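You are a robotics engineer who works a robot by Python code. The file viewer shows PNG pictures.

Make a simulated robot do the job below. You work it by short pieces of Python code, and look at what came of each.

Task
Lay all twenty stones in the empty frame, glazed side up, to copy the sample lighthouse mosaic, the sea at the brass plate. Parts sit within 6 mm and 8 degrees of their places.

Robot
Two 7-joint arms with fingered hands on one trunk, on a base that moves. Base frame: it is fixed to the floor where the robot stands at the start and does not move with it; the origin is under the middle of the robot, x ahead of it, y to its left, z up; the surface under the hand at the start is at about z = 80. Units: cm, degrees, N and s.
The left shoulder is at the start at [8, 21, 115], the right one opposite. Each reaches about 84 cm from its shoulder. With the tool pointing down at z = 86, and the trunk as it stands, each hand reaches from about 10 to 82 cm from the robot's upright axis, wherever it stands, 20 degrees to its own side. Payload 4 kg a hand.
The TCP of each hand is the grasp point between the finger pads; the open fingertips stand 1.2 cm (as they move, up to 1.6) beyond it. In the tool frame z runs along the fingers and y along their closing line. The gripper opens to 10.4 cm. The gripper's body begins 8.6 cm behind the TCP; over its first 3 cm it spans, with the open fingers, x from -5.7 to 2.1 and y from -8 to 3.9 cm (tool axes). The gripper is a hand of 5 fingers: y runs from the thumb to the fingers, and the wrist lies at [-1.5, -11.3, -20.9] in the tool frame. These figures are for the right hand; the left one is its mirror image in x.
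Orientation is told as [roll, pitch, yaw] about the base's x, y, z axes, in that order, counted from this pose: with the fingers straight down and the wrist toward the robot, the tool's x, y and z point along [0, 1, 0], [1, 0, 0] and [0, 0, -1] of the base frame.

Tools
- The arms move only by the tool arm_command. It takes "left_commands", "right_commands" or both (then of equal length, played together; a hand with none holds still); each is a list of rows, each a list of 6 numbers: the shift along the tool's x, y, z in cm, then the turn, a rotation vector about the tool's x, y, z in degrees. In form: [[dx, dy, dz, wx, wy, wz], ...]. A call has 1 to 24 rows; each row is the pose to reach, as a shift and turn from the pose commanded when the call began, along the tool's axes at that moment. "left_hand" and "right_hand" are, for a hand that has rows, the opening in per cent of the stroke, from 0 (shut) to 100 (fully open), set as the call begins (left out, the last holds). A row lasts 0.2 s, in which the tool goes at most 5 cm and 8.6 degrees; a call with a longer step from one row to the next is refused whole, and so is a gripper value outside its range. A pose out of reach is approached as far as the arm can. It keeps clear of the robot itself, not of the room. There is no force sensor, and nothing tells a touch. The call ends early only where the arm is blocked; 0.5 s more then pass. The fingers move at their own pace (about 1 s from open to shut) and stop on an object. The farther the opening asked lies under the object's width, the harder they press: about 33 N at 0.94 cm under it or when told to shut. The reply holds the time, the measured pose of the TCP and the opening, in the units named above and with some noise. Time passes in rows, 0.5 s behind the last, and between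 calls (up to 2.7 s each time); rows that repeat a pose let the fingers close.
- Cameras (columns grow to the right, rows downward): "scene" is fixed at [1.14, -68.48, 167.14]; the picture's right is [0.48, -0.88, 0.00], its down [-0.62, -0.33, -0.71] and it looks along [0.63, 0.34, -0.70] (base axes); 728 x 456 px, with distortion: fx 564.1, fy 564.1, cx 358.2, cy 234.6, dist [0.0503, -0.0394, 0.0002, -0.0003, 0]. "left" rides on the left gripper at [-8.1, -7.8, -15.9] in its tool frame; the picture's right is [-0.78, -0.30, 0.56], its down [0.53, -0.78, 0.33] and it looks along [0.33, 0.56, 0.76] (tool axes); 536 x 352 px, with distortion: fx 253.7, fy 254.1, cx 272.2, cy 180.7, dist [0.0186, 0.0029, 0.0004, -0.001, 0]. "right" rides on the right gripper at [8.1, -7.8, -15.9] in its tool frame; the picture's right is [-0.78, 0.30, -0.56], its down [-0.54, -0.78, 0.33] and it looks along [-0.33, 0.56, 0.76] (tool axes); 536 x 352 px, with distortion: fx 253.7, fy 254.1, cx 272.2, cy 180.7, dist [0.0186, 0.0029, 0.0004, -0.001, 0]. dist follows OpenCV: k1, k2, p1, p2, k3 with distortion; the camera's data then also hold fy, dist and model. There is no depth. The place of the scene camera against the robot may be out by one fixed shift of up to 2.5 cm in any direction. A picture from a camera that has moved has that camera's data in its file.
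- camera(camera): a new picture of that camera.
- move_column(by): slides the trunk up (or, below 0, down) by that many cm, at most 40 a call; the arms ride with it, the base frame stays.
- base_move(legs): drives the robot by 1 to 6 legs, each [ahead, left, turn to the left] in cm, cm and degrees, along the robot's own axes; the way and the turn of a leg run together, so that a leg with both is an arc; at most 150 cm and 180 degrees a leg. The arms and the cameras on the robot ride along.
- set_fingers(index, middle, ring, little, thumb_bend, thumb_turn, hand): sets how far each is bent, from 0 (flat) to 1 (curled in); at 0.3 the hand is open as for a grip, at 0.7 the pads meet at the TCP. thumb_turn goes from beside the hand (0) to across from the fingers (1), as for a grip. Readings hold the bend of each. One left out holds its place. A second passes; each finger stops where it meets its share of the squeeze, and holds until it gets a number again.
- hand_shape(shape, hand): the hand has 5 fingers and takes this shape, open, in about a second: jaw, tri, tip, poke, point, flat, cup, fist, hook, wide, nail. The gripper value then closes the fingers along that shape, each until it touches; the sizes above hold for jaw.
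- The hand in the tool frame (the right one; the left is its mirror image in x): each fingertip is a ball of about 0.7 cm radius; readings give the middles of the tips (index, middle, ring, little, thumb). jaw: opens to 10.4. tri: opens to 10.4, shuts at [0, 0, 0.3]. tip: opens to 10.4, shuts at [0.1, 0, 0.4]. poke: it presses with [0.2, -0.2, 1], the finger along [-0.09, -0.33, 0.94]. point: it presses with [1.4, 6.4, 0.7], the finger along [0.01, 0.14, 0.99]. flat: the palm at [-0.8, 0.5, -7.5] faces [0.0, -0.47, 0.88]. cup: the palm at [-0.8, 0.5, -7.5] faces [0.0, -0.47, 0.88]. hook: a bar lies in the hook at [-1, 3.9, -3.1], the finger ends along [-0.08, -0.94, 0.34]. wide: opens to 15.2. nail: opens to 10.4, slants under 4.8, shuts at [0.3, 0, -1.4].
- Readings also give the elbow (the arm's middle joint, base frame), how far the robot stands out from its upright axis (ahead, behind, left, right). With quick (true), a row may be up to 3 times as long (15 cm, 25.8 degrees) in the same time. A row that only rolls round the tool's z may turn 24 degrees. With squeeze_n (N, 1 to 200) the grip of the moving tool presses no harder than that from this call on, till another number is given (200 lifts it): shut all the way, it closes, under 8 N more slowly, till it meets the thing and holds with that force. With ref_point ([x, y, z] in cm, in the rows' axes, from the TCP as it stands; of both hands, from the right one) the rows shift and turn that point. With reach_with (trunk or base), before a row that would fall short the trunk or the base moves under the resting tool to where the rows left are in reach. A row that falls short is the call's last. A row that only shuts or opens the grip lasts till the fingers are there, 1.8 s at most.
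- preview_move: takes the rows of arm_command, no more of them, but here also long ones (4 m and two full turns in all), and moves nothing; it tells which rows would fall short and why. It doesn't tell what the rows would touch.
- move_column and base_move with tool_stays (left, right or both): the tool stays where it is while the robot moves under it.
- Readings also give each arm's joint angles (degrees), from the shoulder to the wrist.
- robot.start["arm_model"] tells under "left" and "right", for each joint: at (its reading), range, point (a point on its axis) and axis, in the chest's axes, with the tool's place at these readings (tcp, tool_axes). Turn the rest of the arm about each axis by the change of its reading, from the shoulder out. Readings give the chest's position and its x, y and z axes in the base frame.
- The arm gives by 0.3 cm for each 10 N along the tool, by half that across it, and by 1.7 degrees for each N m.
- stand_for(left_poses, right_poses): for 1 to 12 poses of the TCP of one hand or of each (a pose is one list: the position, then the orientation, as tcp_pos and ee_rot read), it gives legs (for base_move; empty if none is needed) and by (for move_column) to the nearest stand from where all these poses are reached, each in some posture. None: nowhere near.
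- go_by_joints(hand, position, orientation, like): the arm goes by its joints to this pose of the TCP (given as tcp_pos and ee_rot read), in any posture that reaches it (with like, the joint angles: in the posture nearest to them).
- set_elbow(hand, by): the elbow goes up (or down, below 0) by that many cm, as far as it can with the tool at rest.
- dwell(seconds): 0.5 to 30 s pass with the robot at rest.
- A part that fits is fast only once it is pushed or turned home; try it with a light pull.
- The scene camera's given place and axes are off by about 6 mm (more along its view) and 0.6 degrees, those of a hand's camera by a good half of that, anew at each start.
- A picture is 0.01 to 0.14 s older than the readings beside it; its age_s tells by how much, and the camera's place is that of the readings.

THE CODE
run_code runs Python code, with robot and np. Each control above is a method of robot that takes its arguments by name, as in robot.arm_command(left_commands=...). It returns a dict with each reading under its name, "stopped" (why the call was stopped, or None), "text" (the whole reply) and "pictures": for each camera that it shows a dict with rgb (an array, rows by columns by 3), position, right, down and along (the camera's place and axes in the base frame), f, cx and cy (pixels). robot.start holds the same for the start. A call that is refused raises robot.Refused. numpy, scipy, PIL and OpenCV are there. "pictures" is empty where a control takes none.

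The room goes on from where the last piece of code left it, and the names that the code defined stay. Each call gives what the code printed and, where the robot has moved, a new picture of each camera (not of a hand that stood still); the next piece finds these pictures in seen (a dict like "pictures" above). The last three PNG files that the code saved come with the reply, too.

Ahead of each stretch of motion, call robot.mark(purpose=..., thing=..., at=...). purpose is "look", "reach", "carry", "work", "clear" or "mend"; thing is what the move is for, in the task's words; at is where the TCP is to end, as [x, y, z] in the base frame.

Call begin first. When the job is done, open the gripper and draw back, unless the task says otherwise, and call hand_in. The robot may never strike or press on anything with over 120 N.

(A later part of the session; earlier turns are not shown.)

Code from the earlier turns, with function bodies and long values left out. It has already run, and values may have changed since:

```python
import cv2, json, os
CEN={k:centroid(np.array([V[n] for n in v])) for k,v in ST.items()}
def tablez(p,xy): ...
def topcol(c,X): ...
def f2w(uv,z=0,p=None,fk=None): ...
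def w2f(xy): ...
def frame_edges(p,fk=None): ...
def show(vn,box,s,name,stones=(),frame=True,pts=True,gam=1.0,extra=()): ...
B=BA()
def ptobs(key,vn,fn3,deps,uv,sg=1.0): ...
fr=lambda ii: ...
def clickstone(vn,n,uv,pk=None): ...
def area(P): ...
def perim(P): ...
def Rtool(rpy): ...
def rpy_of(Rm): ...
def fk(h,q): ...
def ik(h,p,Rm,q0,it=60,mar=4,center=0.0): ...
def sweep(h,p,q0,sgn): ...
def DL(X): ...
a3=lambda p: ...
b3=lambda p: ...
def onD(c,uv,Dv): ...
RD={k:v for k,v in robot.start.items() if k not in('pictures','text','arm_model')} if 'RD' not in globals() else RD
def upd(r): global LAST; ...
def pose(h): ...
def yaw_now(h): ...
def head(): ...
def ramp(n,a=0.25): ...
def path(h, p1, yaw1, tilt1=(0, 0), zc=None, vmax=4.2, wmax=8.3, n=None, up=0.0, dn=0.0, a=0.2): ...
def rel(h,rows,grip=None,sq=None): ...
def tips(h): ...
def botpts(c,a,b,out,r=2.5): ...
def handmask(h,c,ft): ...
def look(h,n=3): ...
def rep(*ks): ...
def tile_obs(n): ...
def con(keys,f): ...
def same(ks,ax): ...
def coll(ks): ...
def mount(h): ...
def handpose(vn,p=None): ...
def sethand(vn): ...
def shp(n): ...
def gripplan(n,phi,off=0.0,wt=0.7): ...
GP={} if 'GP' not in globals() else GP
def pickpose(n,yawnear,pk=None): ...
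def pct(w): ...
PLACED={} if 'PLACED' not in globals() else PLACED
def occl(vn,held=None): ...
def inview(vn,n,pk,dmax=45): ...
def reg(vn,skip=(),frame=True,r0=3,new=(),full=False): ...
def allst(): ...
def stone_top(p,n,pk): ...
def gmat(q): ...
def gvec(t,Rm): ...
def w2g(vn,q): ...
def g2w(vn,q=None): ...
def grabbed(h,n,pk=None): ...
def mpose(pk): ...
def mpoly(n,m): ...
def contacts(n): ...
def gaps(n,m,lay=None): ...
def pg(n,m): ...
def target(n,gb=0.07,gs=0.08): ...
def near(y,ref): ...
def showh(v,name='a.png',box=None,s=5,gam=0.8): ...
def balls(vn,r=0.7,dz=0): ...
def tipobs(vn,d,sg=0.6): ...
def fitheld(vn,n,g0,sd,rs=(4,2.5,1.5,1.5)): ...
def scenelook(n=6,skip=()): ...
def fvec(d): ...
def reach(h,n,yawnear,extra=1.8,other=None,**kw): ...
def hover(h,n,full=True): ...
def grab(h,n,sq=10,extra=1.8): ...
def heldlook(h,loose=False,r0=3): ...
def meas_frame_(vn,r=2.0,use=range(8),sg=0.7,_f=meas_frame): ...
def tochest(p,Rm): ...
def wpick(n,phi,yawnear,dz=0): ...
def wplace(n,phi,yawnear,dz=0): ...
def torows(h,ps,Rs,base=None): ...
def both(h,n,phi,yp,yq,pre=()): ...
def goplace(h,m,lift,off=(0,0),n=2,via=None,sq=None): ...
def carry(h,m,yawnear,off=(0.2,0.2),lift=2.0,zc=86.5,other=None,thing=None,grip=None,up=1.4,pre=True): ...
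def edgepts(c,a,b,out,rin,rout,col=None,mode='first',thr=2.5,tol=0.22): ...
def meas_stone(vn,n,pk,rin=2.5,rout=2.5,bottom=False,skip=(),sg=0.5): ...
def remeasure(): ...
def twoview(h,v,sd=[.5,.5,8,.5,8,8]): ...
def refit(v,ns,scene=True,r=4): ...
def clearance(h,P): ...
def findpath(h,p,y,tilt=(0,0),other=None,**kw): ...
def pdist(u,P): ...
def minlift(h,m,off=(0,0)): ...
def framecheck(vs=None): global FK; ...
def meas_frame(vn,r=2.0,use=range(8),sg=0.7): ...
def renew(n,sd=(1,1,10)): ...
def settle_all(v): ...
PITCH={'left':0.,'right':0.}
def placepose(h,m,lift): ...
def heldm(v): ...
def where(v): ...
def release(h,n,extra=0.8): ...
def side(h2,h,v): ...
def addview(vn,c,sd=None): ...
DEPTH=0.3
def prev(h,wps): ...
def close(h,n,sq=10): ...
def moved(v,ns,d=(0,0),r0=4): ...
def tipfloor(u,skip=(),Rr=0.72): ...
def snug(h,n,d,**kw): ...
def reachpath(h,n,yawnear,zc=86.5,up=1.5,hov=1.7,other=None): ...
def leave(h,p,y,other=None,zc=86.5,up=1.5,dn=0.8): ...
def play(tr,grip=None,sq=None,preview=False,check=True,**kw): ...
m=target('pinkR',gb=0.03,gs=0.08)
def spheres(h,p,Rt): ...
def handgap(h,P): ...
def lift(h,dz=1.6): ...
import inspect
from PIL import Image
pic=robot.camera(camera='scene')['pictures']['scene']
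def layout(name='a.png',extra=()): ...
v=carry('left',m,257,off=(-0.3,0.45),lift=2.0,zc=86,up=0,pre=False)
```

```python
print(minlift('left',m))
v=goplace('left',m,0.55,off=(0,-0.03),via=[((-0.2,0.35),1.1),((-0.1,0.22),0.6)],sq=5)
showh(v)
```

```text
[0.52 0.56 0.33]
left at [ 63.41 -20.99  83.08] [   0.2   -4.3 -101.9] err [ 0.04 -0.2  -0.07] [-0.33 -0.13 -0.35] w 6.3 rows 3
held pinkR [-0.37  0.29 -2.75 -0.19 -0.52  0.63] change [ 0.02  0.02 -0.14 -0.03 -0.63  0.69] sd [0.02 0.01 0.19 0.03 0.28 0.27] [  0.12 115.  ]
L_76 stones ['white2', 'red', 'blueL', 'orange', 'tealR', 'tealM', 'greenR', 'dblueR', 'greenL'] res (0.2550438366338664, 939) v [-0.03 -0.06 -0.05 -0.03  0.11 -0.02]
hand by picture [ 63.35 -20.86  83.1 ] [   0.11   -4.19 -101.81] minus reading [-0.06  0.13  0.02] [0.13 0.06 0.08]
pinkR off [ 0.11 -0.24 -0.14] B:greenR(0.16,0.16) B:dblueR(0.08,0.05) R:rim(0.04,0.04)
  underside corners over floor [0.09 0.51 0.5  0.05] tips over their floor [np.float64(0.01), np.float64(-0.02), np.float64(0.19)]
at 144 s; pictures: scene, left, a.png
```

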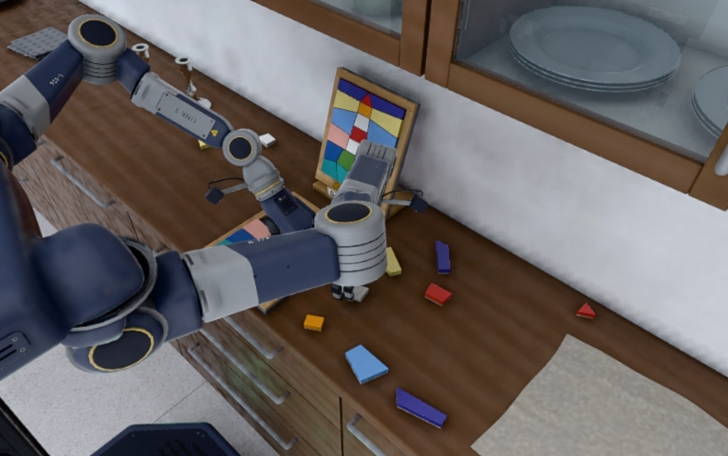

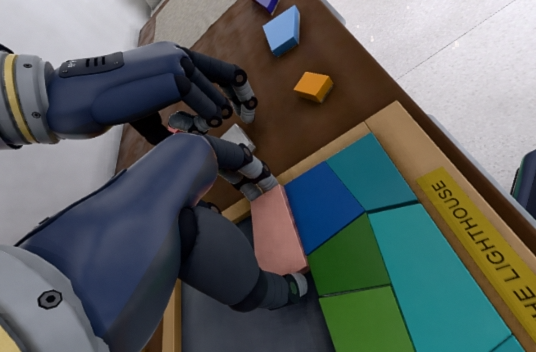

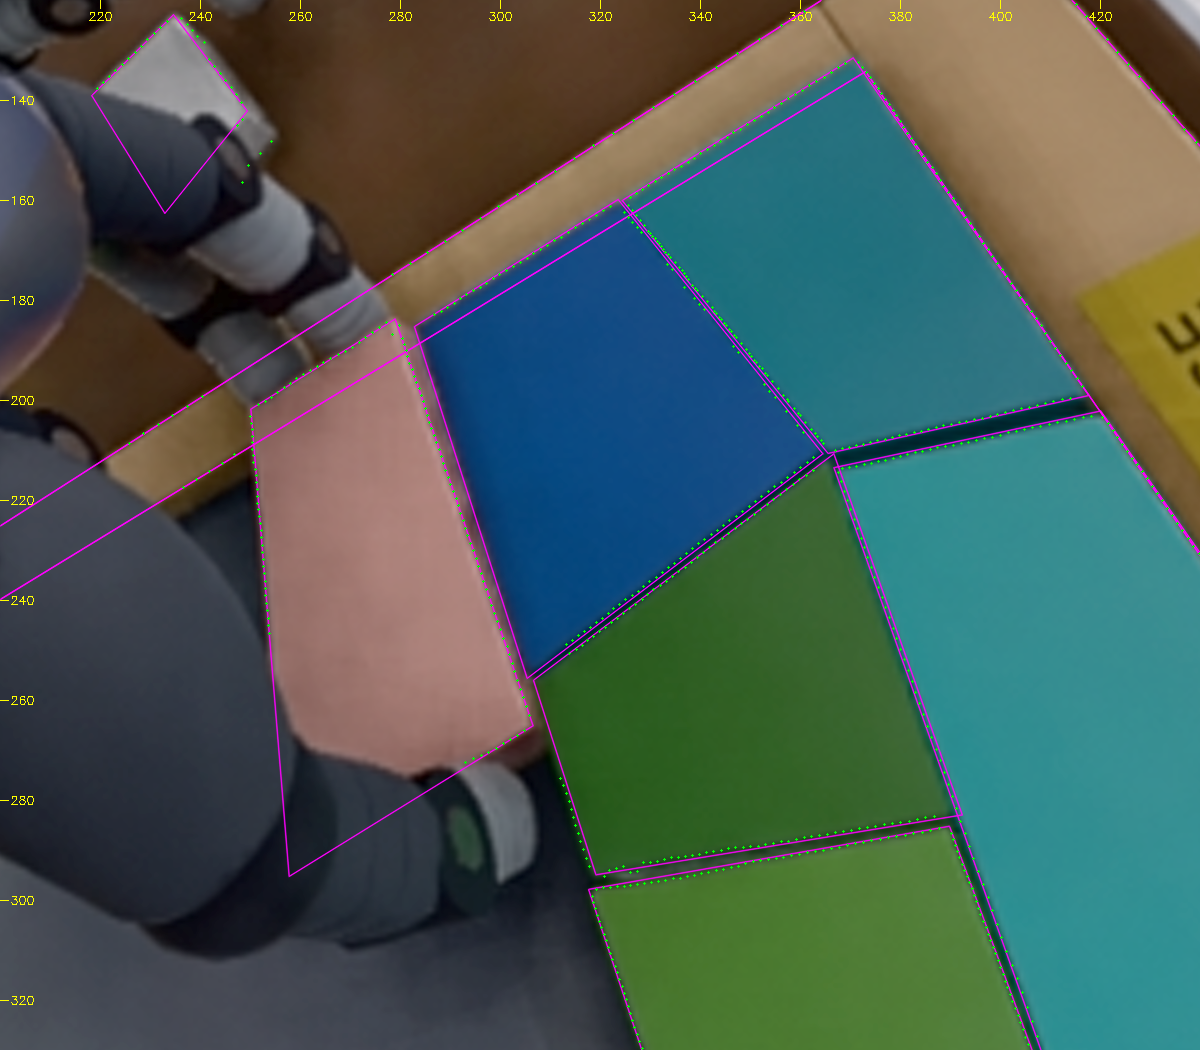

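```python
v=release('left','pinkR',extra=0.6)
showh(v)
```

```text
L_77 stones ['white2', 'red', 'blueL', 'orange', 'tealR', 'tealM', 'greenR', 'dblueR', 'greenL', 'pinkR'] res (0.2610466720654653, 1110) v [-0.08 -0.12  0.02 -0.    0.06  0.03]
hand by picture [ 63.27 -20.77  83.08] [   0.11   -4.2  -101.8 ] minus reading [-0.01  0.03  0.12] [ 0.02  0.09 -0.01]
pinkR off [ 0.04 -0.28 -0.24] B:greenR(0.12,0.12) B:dblueR(0.04,0.00) R:rim(0.12,0.11)
at 146 s; pictures: scene, left, a.png
```

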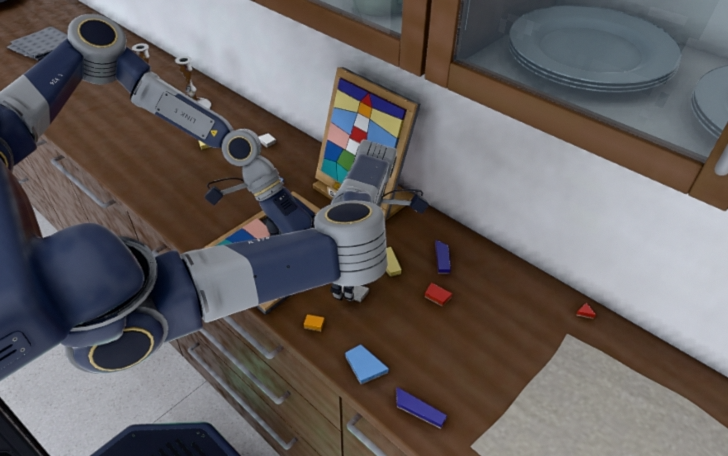

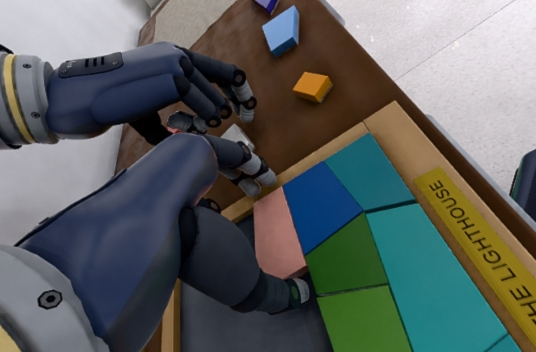

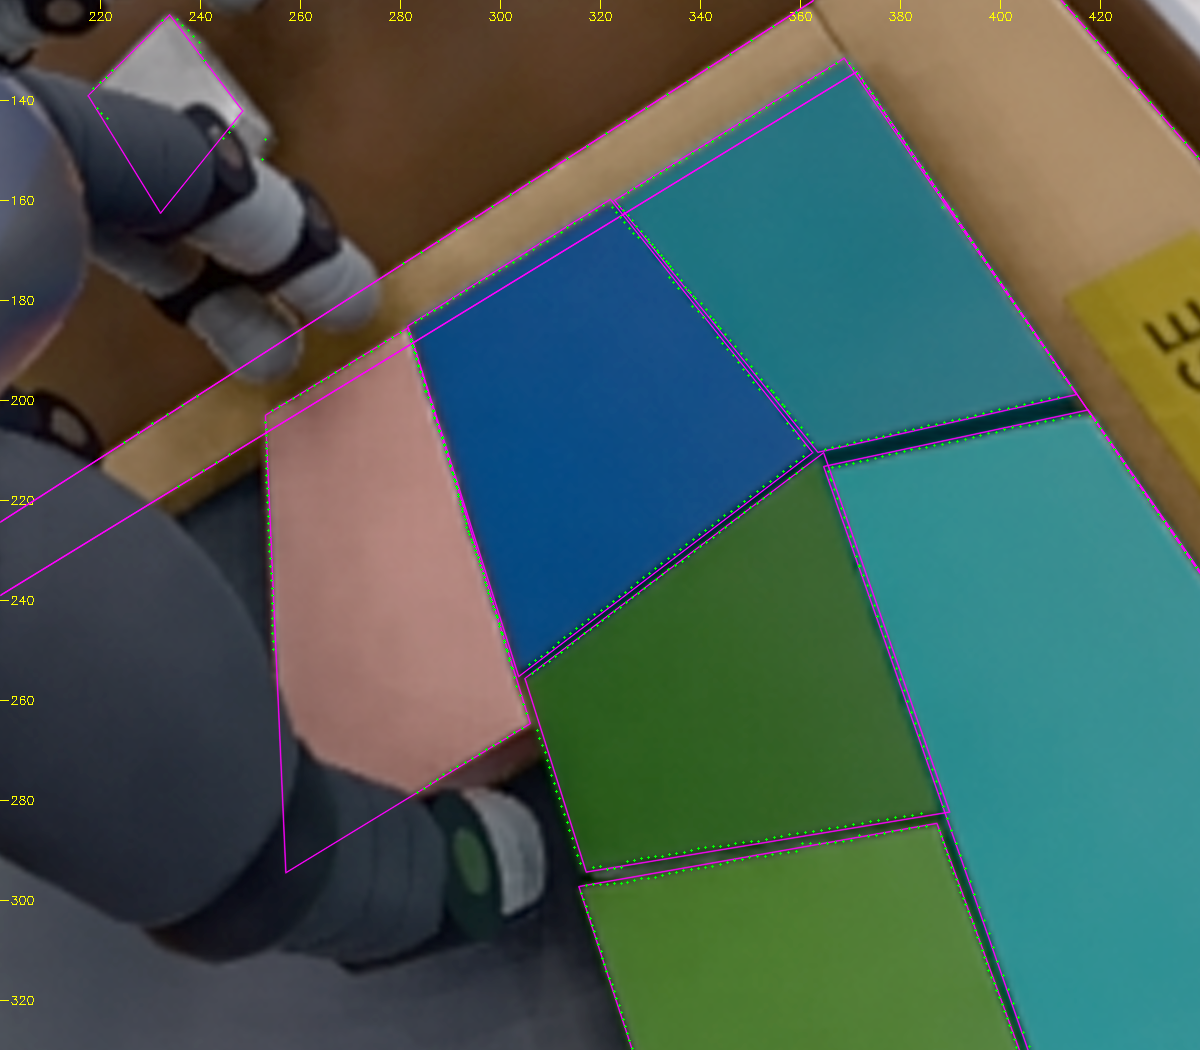

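```python
GP['blueR']=gripplan('blueR',180);print(GP['blueR'])
P,p=reachpath('left','blueR',272);print(len(P),P[[0,len(P)//2,-1]].round(1),handgap('left',P))
v=reach('left','blueR',272)
showh(v)
```

```text
blueR finger edge spans [-3.1  1.3] thumb edge [-1.5  3.1] width 7.35 phi 184.5
{'c': array([0.09336763, 0.00727425]), 'phi': np.float64(184.45489964832768), 'w': np.float64(7.351119233112248)}
path variant 1 0 clearance (np.float64(6.2), 'fingers/sample')
10 [[ 63.3 -20.7  84.6   0.1  -4.2 258.2]
 [ 75.6  -7.9  86.5   0.   -1.6 268.7]
 [ 82.8  -0.3  83.2   0.    0.  274.8]] (1.9, 0, 4, 7)
path variant 1 0 clearance (np.float64(6.2), 'fingers/sample')
left at [82.92 -0.34 83.05] [ -0.1  -0.3 -84.9] err [ 0.09 -0.01 -0.13] [-0.31  0.07  0.28] w 9.13 rows 10
L_78 stones ['blueR', 'pinkL'] res (0.20751105281691115, 459) v [-0.03 -0.01  0.   -0.05  0.03  0.13]
full (0.1367843062539413, 39111)
hand by picture [82.88 -0.24 83.16] [  0.06  -0.27 -85.  ] minus reading [-0.04  0.1   0.11] [ 0.05 -0.16 -0.1 ]
to go [-0.04 -0.08 -1.69] -0.2
at 148 s; pictures: scene, left, a.png
```

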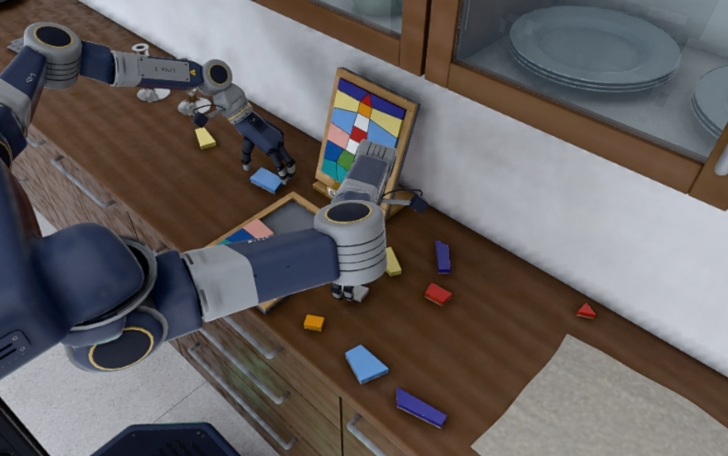

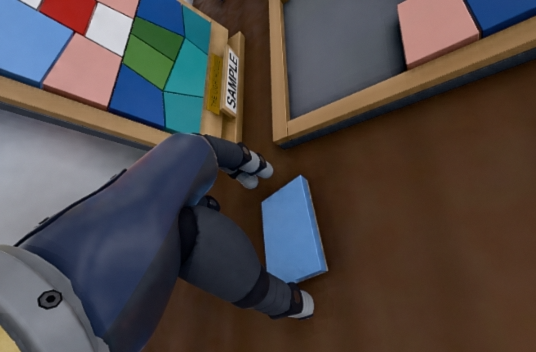

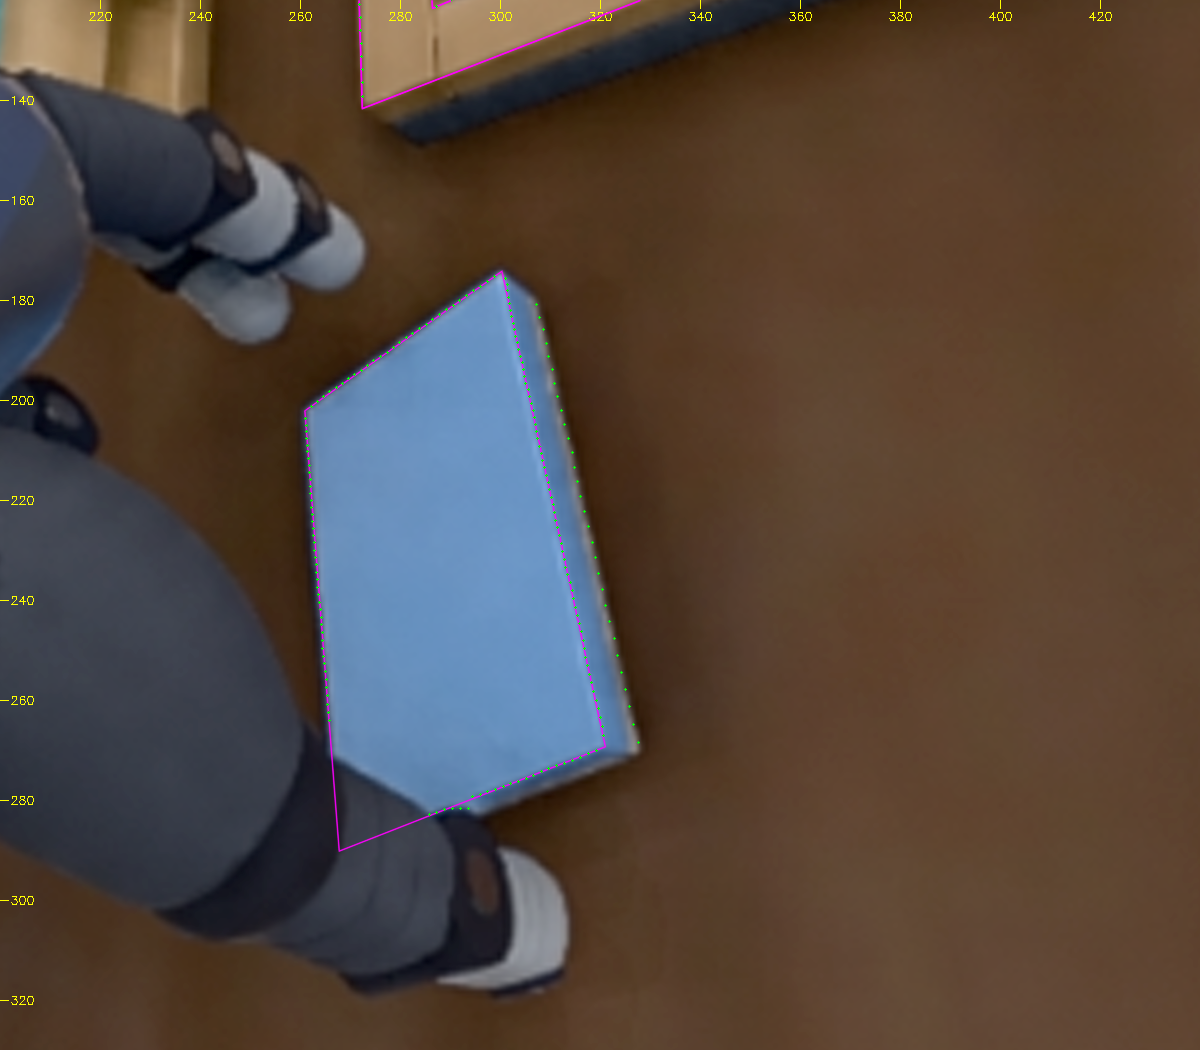

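```python
print(DEPTH,RD['right_grip_width']);DEPTH=0.24
vr=hover('right','white2',full=False)
vr=grab('right','white2')
assert RD['right_grip_width']>GP['white2']['w']-1.0
vr=lift('right')
showh(vr)
```

```text
0.3 4.65
R_79 stones ['white2', 'blueL', 'pinkR'] res (0.14253338566305732, 345) v [ 0.05 -0.09  0.09  0.04 -0.02 -0.05]
hand by picture [ 63.05 -34.72  83.14] [   0.06    0.01 -178.06] minus reading [-0.07 -0.07 -0.05] [ 0.04  0.09 -0.06]
to go [ 0.1   0.02 -1.61] 0.4
right at [ 63.22 -34.77  81.49] [   0.1   -0.1 -177.6] err [ 0.1  -0.08 -0.03] [-0.1   0.1   0.08] w 4.65 rows 2
width 2.47 of 2.86 [[0.77, 1.76, 0.47], [-0.88, 1.71, 0.38], [-0.05, -2.07, 0.26]]
R_80 stones ['blueL'] res (0.09918978006618295, 172) v [ 0.02 -0.04  0.03 -0.    0.01  0.01]
held white2 [ -0.28  -0.04 -92.31  -0.07  -0.06   0.11] change [-0.18 -0.01 -2.23 -0.01  0.02  0.09] sd [0.01 0.01 0.26 0.02 0.19 0.19] [ 0.16 85.  ]
hand by picture [ 63.18 -34.73  81.49] [   0.08   -0.02 -177.59] minus reading [-0.03  0.03 -0.  ] [ 0.02  0.03 -0.09]
tip centres under top [0.4  0.32 0.2 ]
width 2.38 [[0.77, 1.76, 0.47], [-0.88, 1.71, 0.38], [-0.05, -2.07, 0.26]]
held white2 [ -0.29  -0.05 -91.42  -0.07  -0.19   0.27] change [-0.01 -0.01  0.89 -0.   -0.13  0.16] sd [0.02 0.01 0.3  0.03 0.38 0.37] [ 0.24 89.  ]
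R_81 stones ['blueL', 'pinkR'] res (0.1151061752083404, 238) v [-0.03 -0.03  0.05  0.03 -0.05 -0.03]
hand by picture [ 63.05 -34.75  83.18] [   0.08    0.02 -177.53] minus reading [-0.13 -0.06 -0.12] [-0.08 -0.03 -0.03]
at 152 s; pictures: scene, right, a.png
```

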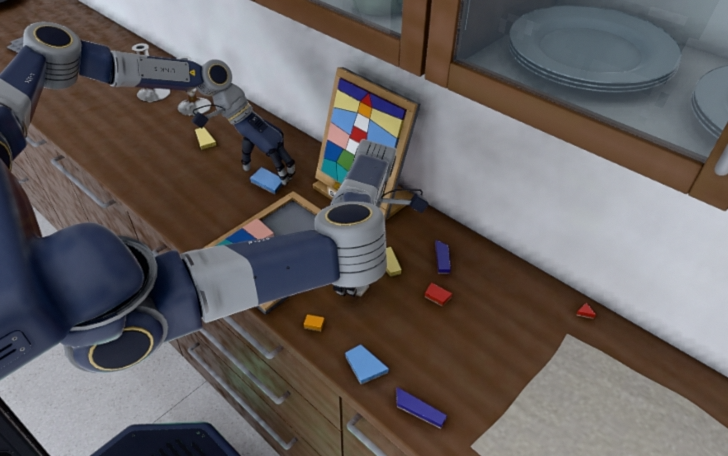

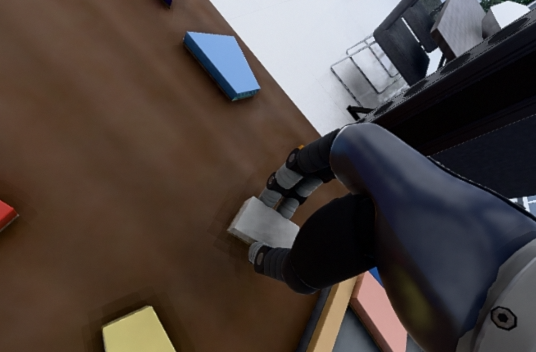

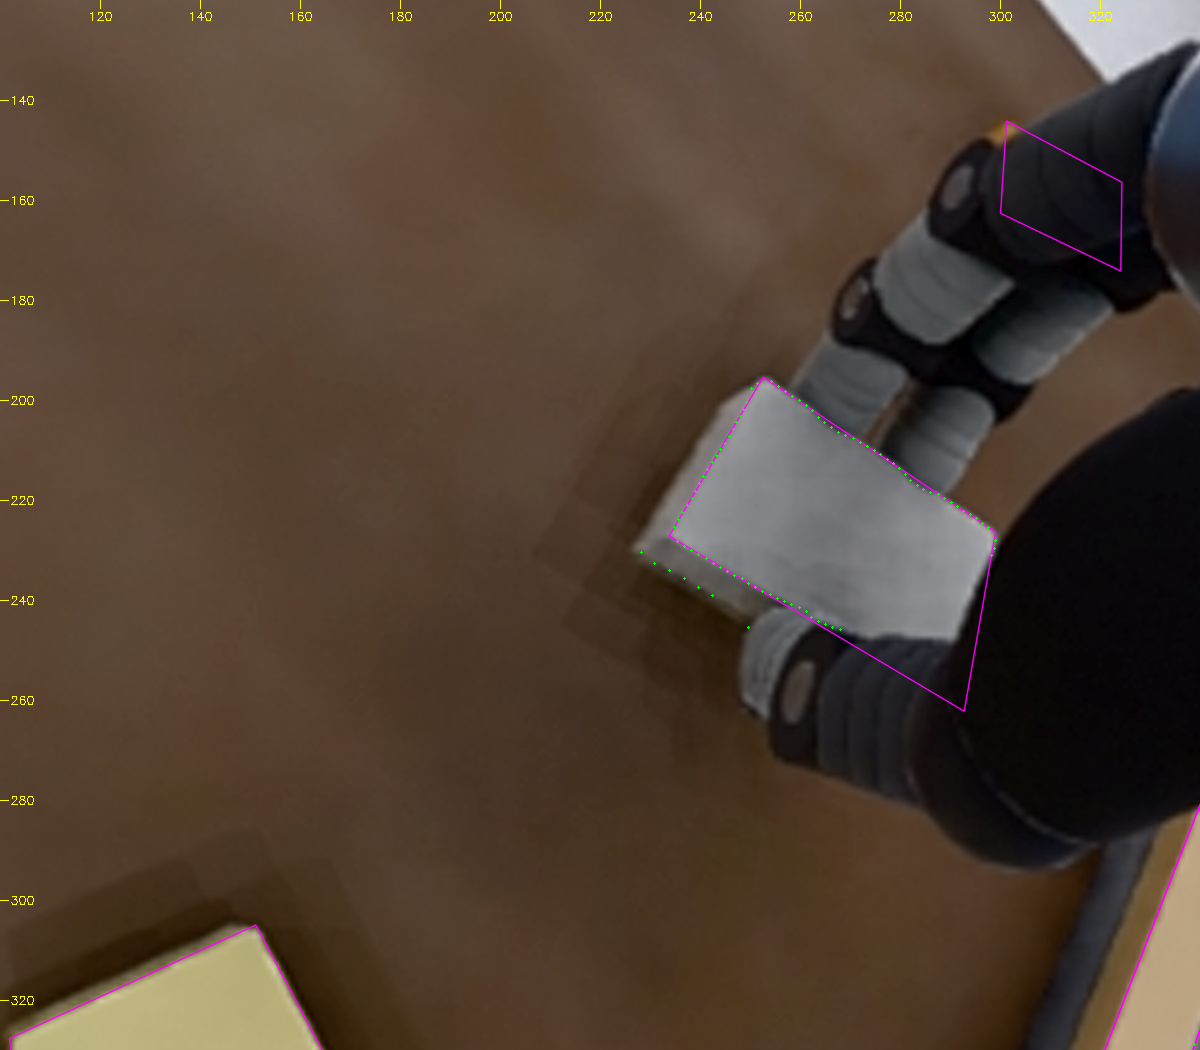

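```python
m=target('white2',gb=0.12,gs=0.15);pg('white2',m)
PITCH['right']=9.;print(minlift('right',m))
p,e=placepose('right',m,2.4);P=findpath('right',p,near(e[2],-14),e[:2],zc=86,up=0,dn=0.8,vmax=3.6,a=0.25);print(len(P),handgap('right',P))
```

```text
white2 off [-0.04 -0.15 -0.36] B:greenL(0.17,0.09) B:greenR(0.22,0.22) R:pinkR(0.22,0.20) L:pinkL(0.21,0.20)
white2 off [-0.04 -0.15 -0.36] B:greenL(0.17,0.09) B:greenR(0.22,0.22) R:pinkR(0.22,0.20) L:pinkL(0.21,0.20)
[0.59 0.49 1.08]
path variant 1 0 clearance (np.float64(8.8), 'wrist/sample')
24 (10.6, 23, 2, 2)
at 152 s; pictures: scene
```

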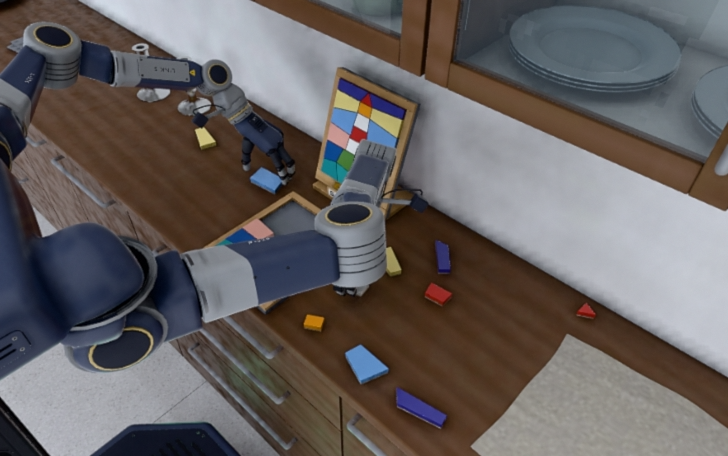

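```python
print([(round(w2f(x[:3])[0],1),round(x[2],1)) for x in P[::2]])
vr=carry('right',m,-14,off=(0,0.05),lift=2.25,zc=86,up=0,pre=False)
showh(vr)
```

```text
[(np.float64(27.4), np.float64(84.1)), (np.float64(25.7), np.float64(85.3)), (np.float64(24.0), np.float64(85.8)), (np.float64(22.3), np.float64(86.0)), (np.float64(20.7), np.float64(86.0)), (np.float64(19.0), np.float64(86.0)), (np.float64(17.3), np.float64(86.0)), (np.float64(15.6), np.float64(86.0)), (np.float64(14.0), np.float64(86.0)), (np.float64(12.3), np.float64(85.9)), (np.float64(10.6), np.float64(85.8)), (np.float64(8.9), np.float64(85.6))]
path variant 1 0 clearance (np.float64(8.8), 'wrist/sample')
right at [ 65.3  -14.7   84.62] [  0.    8.9 -13.5] err [-0.03  0.08 -0.03] [-0.02 -0.1  -0.13] w 2.34 rows 24
held white2 [ -0.33  -0.05 -92.32  -0.08  -0.05   0.47] change [-0.03 -0.   -0.9  -0.01  0.01  0.36] sd [0.02 0.01 0.33 0.03 0.4  0.42] [ 0.28 84.  ]
R_82 stones ['tealL', 'tealM', 'dblueL', 'greenR', 'dblueR', 'greenL', 'pinkL'] res (0.23938106349443883, 1108) v [-0.01 -0.17  0.08 -0.02  0.09 -0.01]
hand by picture [ 65.36 -14.64  84.56] [ -0.1    8.85 -13.67] minus reading [ 0.06  0.06 -0.06] [-0.11 -0.03 -0.15]
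white2 off [-0.18 -0.17 -1.56] B:greenL(0.21,0.06) B:greenR(0.19,0.14) R:pinkR(0.39,0.32) L:pinkL(0.10,0.03)
  underside corners over floor [2.12 2.17 1.7  1.66] tips over their floor [np.float64(1.57), np.float64(1.67), np.float64(1.08)]
at 157 s; pictures: scene, right, a.png
```

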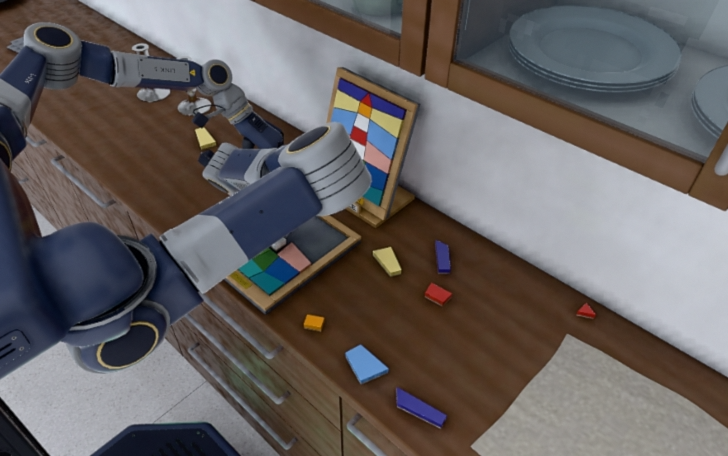

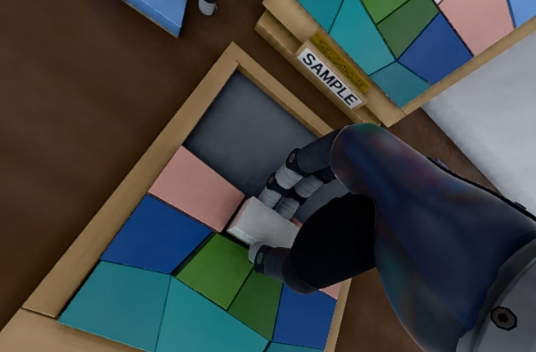

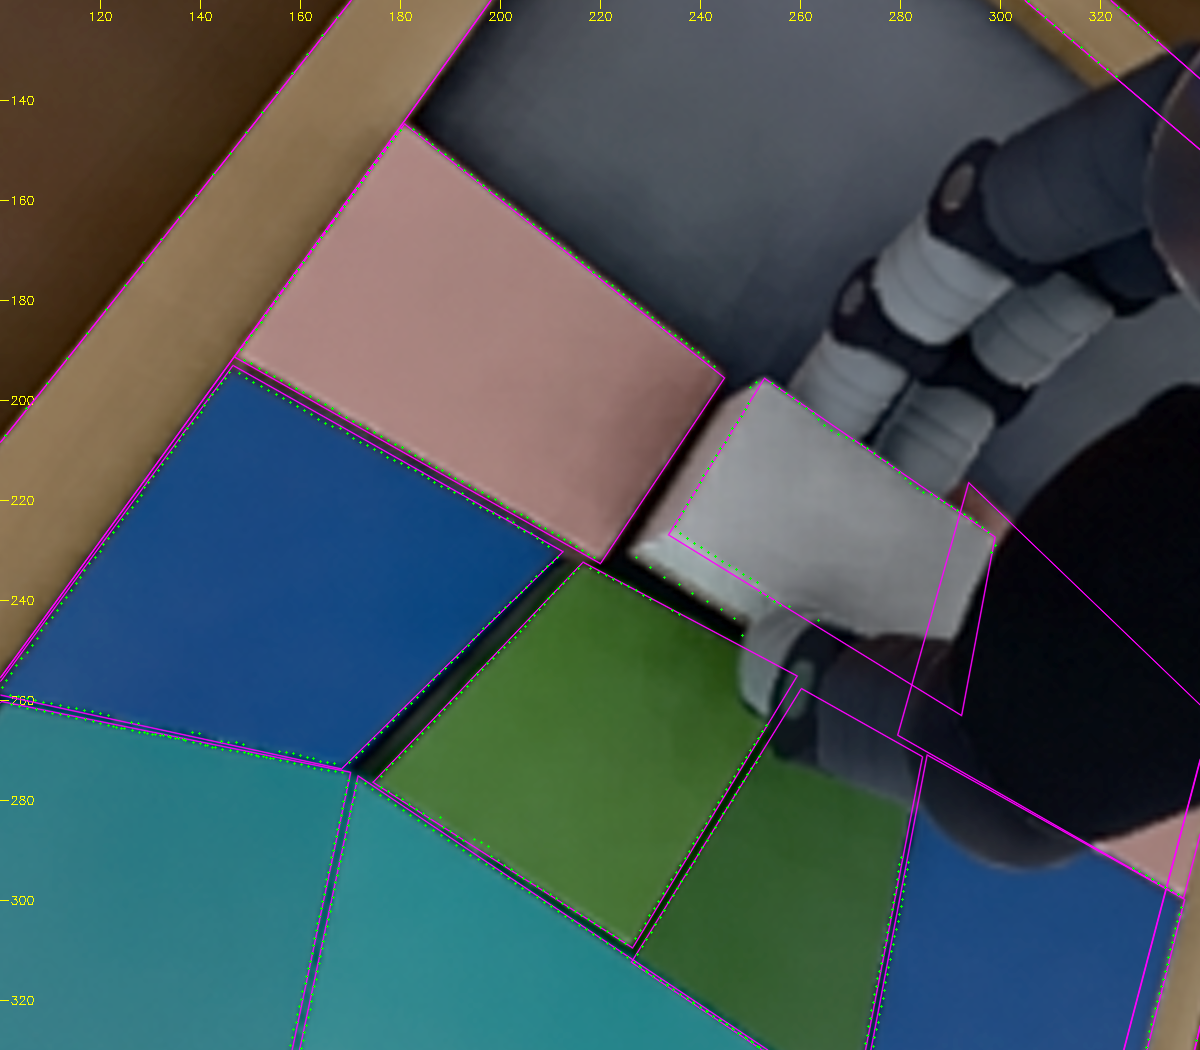

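```python
ml=minlift('right',m);print(ml)
vr=goplace('right',m,1.12,off=(0.02,0.07),via=[((0.04,0.08),2.05),((0.03,0.08),1.65)],sq=6)
showh(vr)
```

```text
[0.59 0.49 1.07]
right at [ 65.43 -14.69  83.6 ] [  0.2   9.2 -12.2] err [0.04 0.06 0.11] [0.24 0.15 0.24] w 2.33 rows 3
held white2 [ -0.34  -0.07 -91.27  -0.08  -0.28   0.38] change [-0.02 -0.02  1.05 -0.02 -0.22  0.27] sd [0.02 0.01 0.31 0.03 0.4  0.38] [ 0.21 86.  ]
R_83 stones ['tealL', 'tealM', 'dblueL', 'greenR', 'dblueR', 'greenL', 'pinkL'] res (0.24480830492011388, 1090) v [-0.02 -0.07  0.03 -0.05  0.07 -0.1 ]
hand by picture [ 65.42 -14.66  83.51] [  0.07   9.25 -12.27] minus reading [-0.01  0.03 -0.09] [-0.12  0.07 -0.04]
white2 off [-0.14 -0.13  0.9 ] B:greenL(0.15,0.14) B:greenR(0.27,0.30) R:pinkR(0.28,0.33) L:pinkL(0.07,0.13)
  underside corners over floor [1.08 1.12 0.64 0.61] tips over their floor [np.float64(0.58), np.float64(0.55), np.float64(0.02)]
at 158 s; pictures: scene, right, a.png
```

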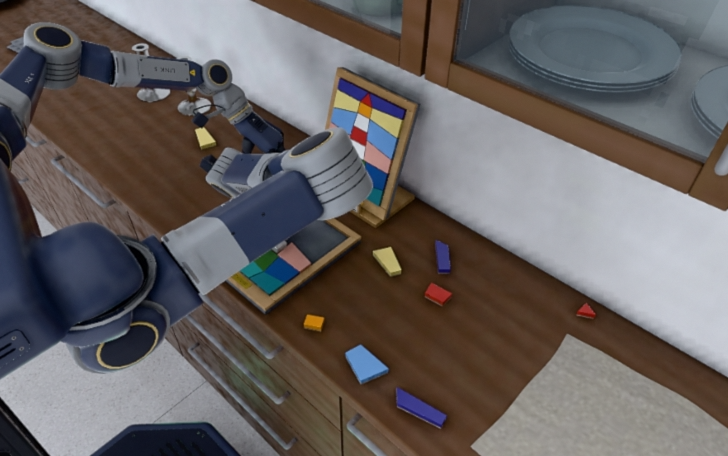

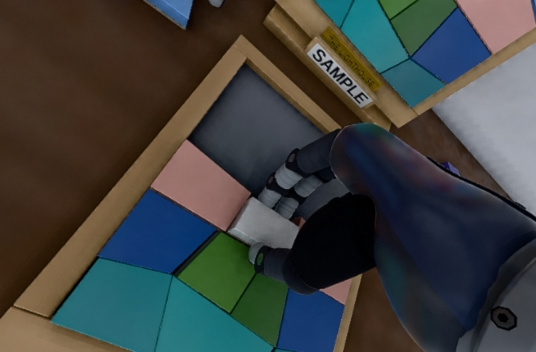

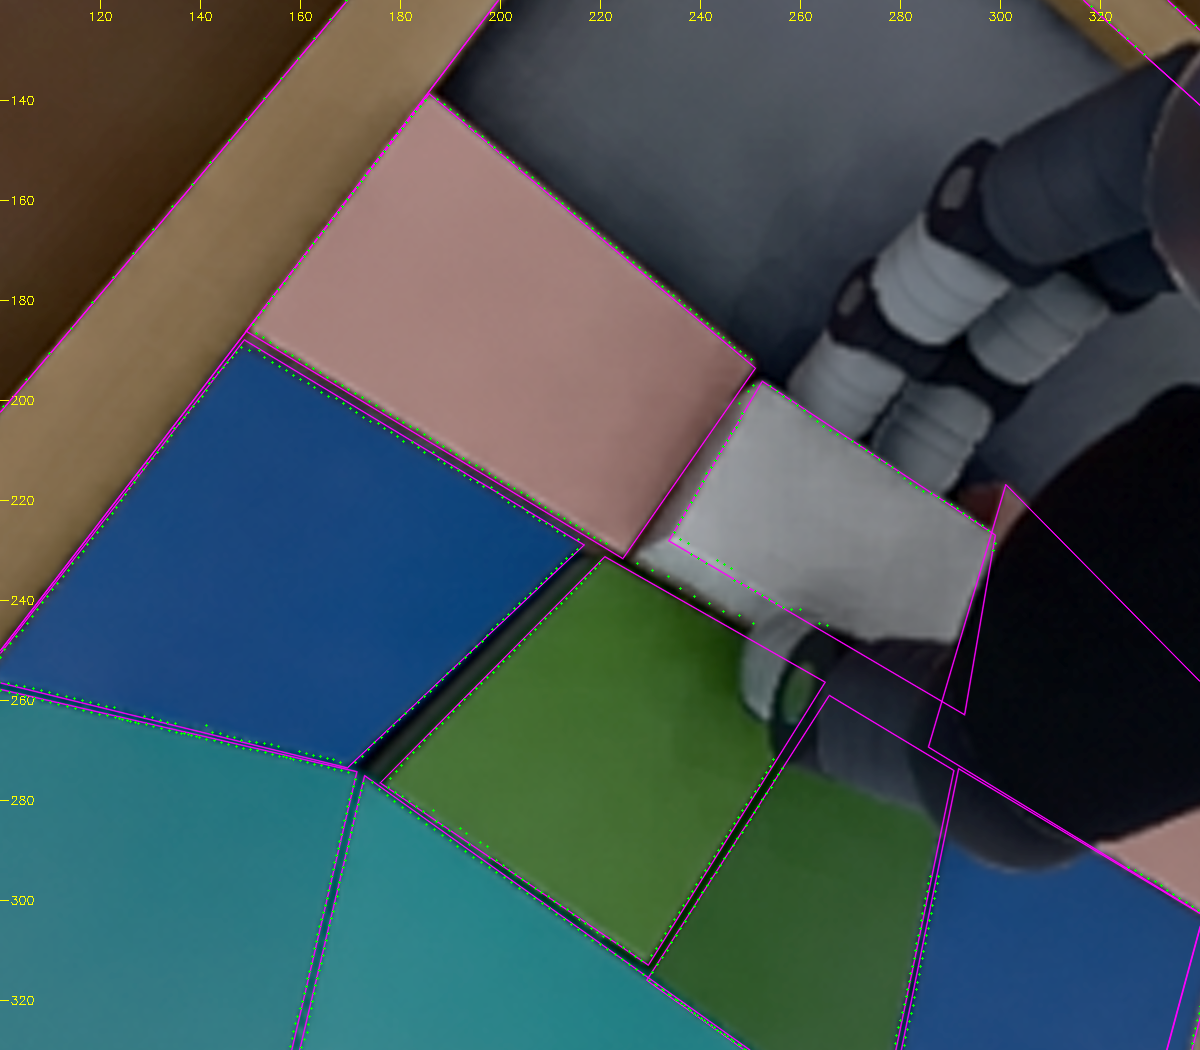

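```python
vr=release('right','white2',extra=0.6)
showh(vr)
```

```text
R_84 stones ['tealL', 'tealM', 'dblueL', 'greenR', 'dblueR', 'greenL', 'pinkL', 'white2'] res (0.24247045062120326, 1225) v [-0.02 -0.08  0.02 -0.04  0.09 -0.08]
hand by picture [ 65.4  -14.66  83.54] [  0.07   9.22 -12.26] minus reading [-0.01  0.03 -0.09] [-0.12  0.04 -0.04]
white2 off [-0.17 -0.08  1.34] B:greenL(0.17,0.19) B:greenR(0.32,0.37) R:pinkR(0.29,0.36) L:pinkL(0.03,0.11)
at 159 s; pictures: scene, right, a.png
```

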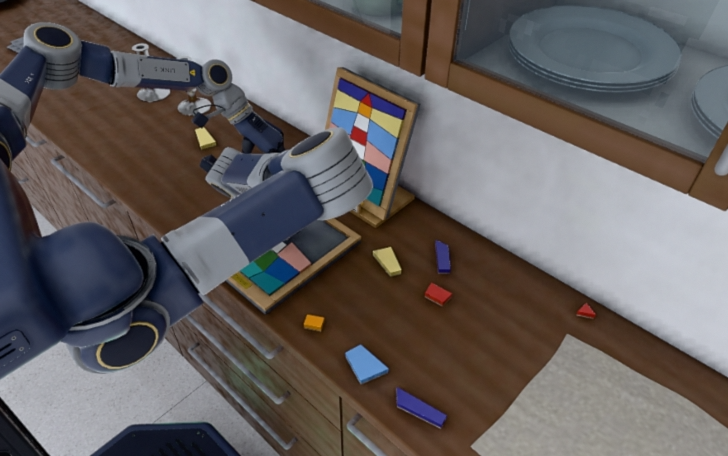

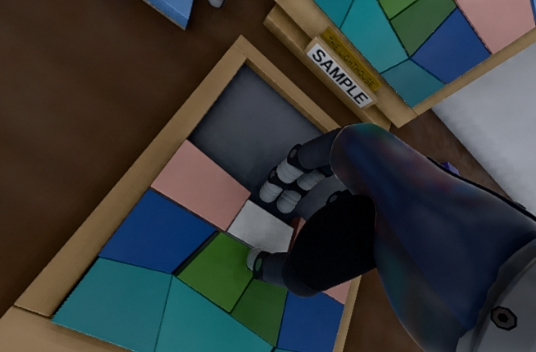

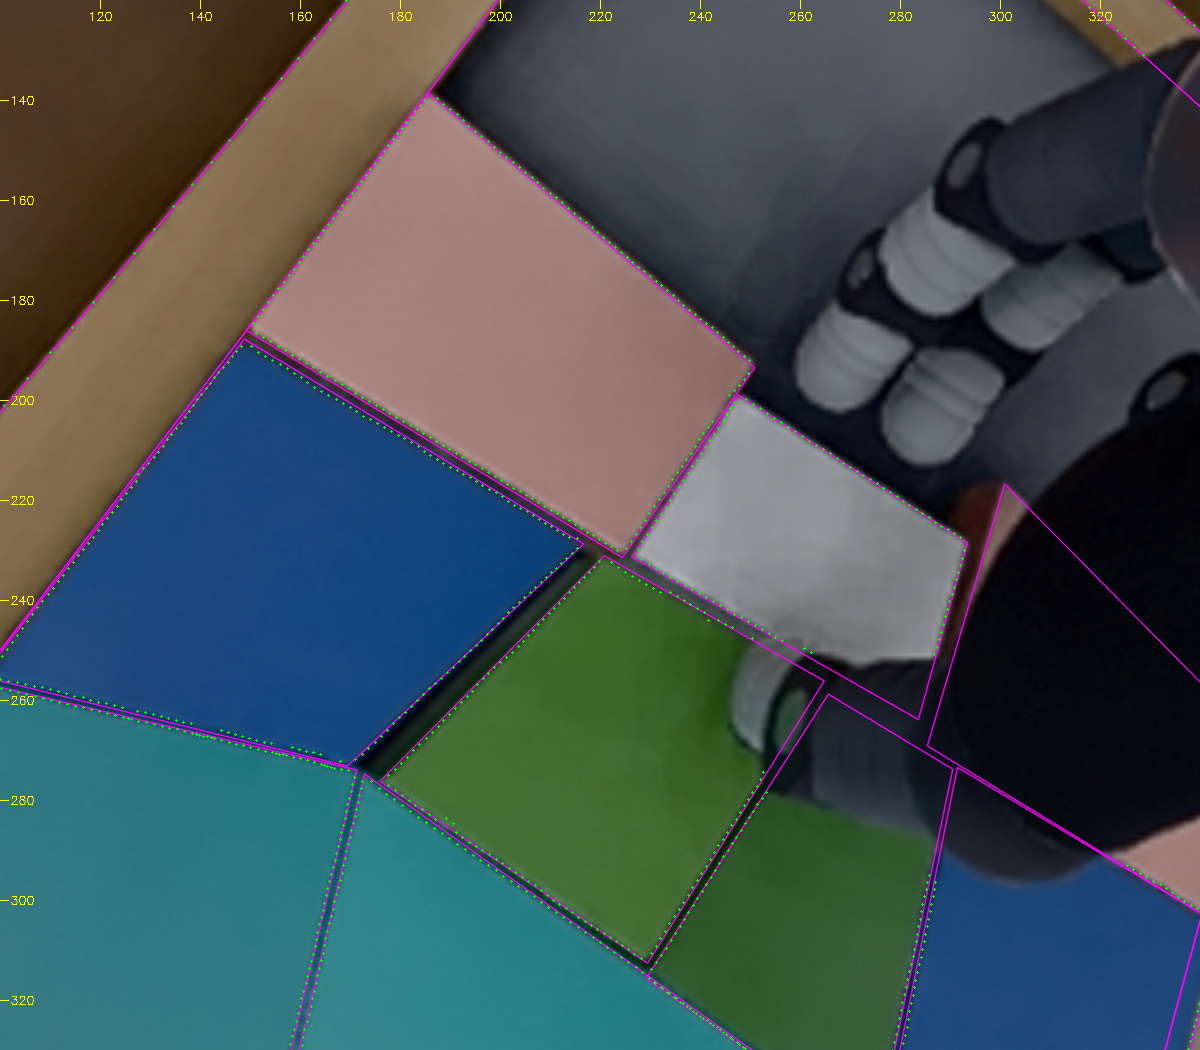

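```python
DEPTH=0.3
GP['blueL']=gripplan('blueL',180);print(GP['blueL'])
vr=reach('right','blueL',61)
showh(vr)
```

```text
blueL finger edge spans [-1.3  1.9] thumb edge [-3.   2.3] width 6.34 phi 178.2
{'c': array([-0.21659842,  0.00688488]), 'phi': np.float64(178.17938865827057), 'w': np.float64(6.338909027445535)}
path variant 1 0 clearance (np.float64(12.7), 'wrist/cupboard')
right at [ 49.64 -44.18  83.05] [-0.2 -0.3 58.9] err [-0.19 -0.12 -0.12] [ 0.15 -0.33 -0.02] w 8.44 rows 12
R_85 stones ['blueL', 'orange', 'tealR', 'greenR', 'dblueR', 'pinkR', 'white2'] res (0.1475743689809619, 641) v [ 0.08  0.09 -0.03  0.    0.01 -0.01]
full (0.13799021205861559, 43930)
hand by picture [ 49.62 -44.34  83.13] [-0.23 -0.22 58.81] minus reading [-0.02 -0.16  0.08] [-0.08  0.01 -0.09]
to go [ 0.21  0.3  -1.65] 0.1
at 164 s; pictures: scene, right, a.png
```

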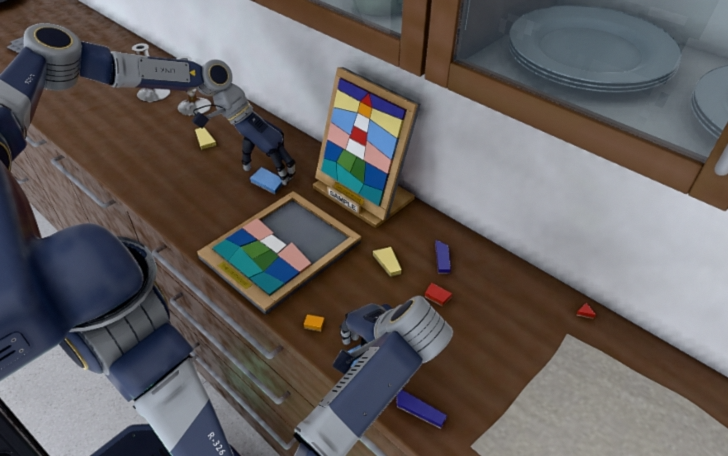

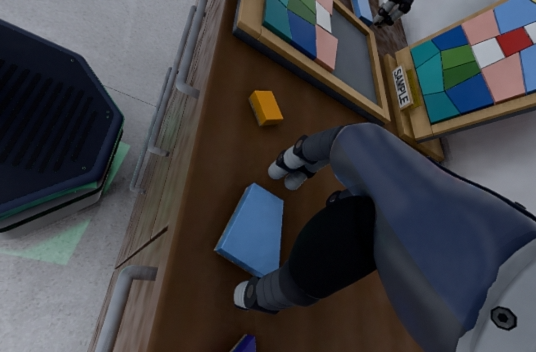

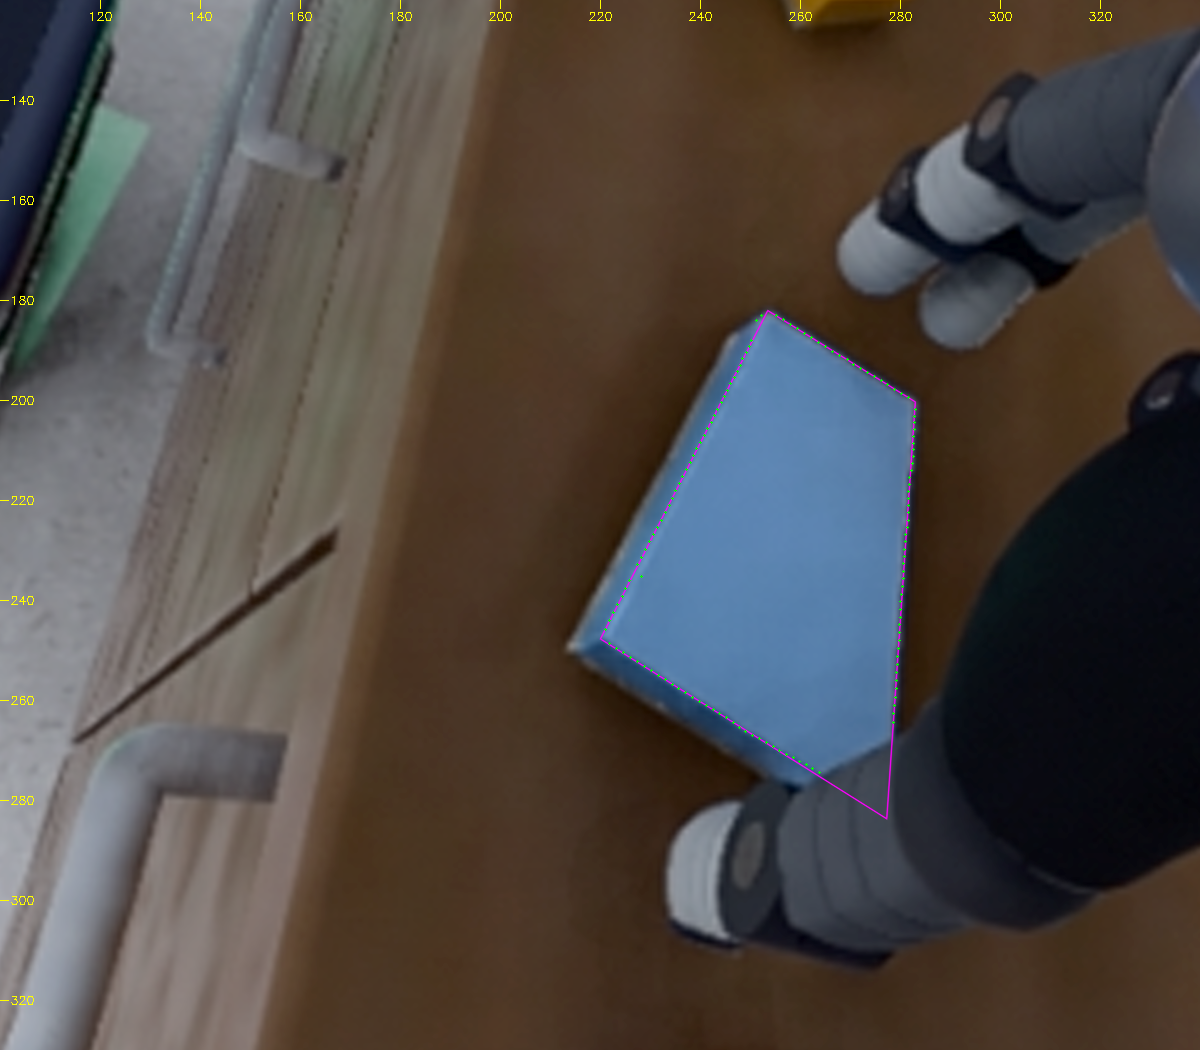

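```python
vr=grab('right','blueL')
assert RD['right_grip_width']>GP['blueL']['w']-1.0
vr=lift('right')
showh(vr)
m=target('blueL',gb=0.03,gs=0.08)
PITCH['right']=-4.;print(minlift('right',m))
```

```text
right at [ 49.83 -44.15  81.52] [ 0.2  0.2 58.9] err [ 0.07 -0.01  0.06] [-0.07  0.27 -0.04] w 8.44 rows 2
width 6.54 of 6.34 [[0.92, 3.51, 0.39], [-0.82, 3.67, 0.28], [0.01, -4.33, 0.31]]
R_86 stones ['orange', 'dblueR', 'pinkR', 'white2'] res (0.14899670453048292, 384) v [ 0.01 -0.05  0.03 -0.04 -0.05  0.05]
held blueL [  -0.44    0.05 -177.63   -0.05   -0.14   -0.04] change [-0.35 -0.04  0.48 -0.01  0.03  0.19] sd [0.01 0.01 0.19 0.02 0.18 0.16] [  0.36 135.  ]
hand by picture [ 49.85 -44.2   81.46] [ 0.18  0.23 58.86] minus reading [ 0.02 -0.06 -0.07] [0.02 0.08 0.06]
tip centres under top [0.36 0.26 0.25]
width 5.78 [[0.93, 3.39, 0.39], [-0.73, 3.44, 0.37], [0.03, -4.1, 0.28]]
held blueL [  -0.58    0.02 -177.97   -0.1     2.23    0.25] change [-0.13 -0.03 -0.34 -0.04  2.37  0.28] sd [0.01 0.01 0.18 0.02 0.26 0.27] [  0.35 159.  ]
R_87 stones ['orange', 'tealR', 'greenR', 'dblueR', 'pinkR', 'white2'] res (0.14743799176902397, 494) v [-0.06  0.07  0.04 -0.   -0.03  0.02]
hand by picture [ 49.91 -44.22  83.03] [ 0.09  0.25 58.79] minus reading [ 0.01 -0.01 -0.07] [-0.05  0.02 -0.01]
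blueL off [-0.05 -0.28  0.06] B:pinkL(0.06,0.06) L:rim(0.08,0.09)
[0.59 0.51 0.3 ]
at 167 s; pictures: scene, right, a.png
```

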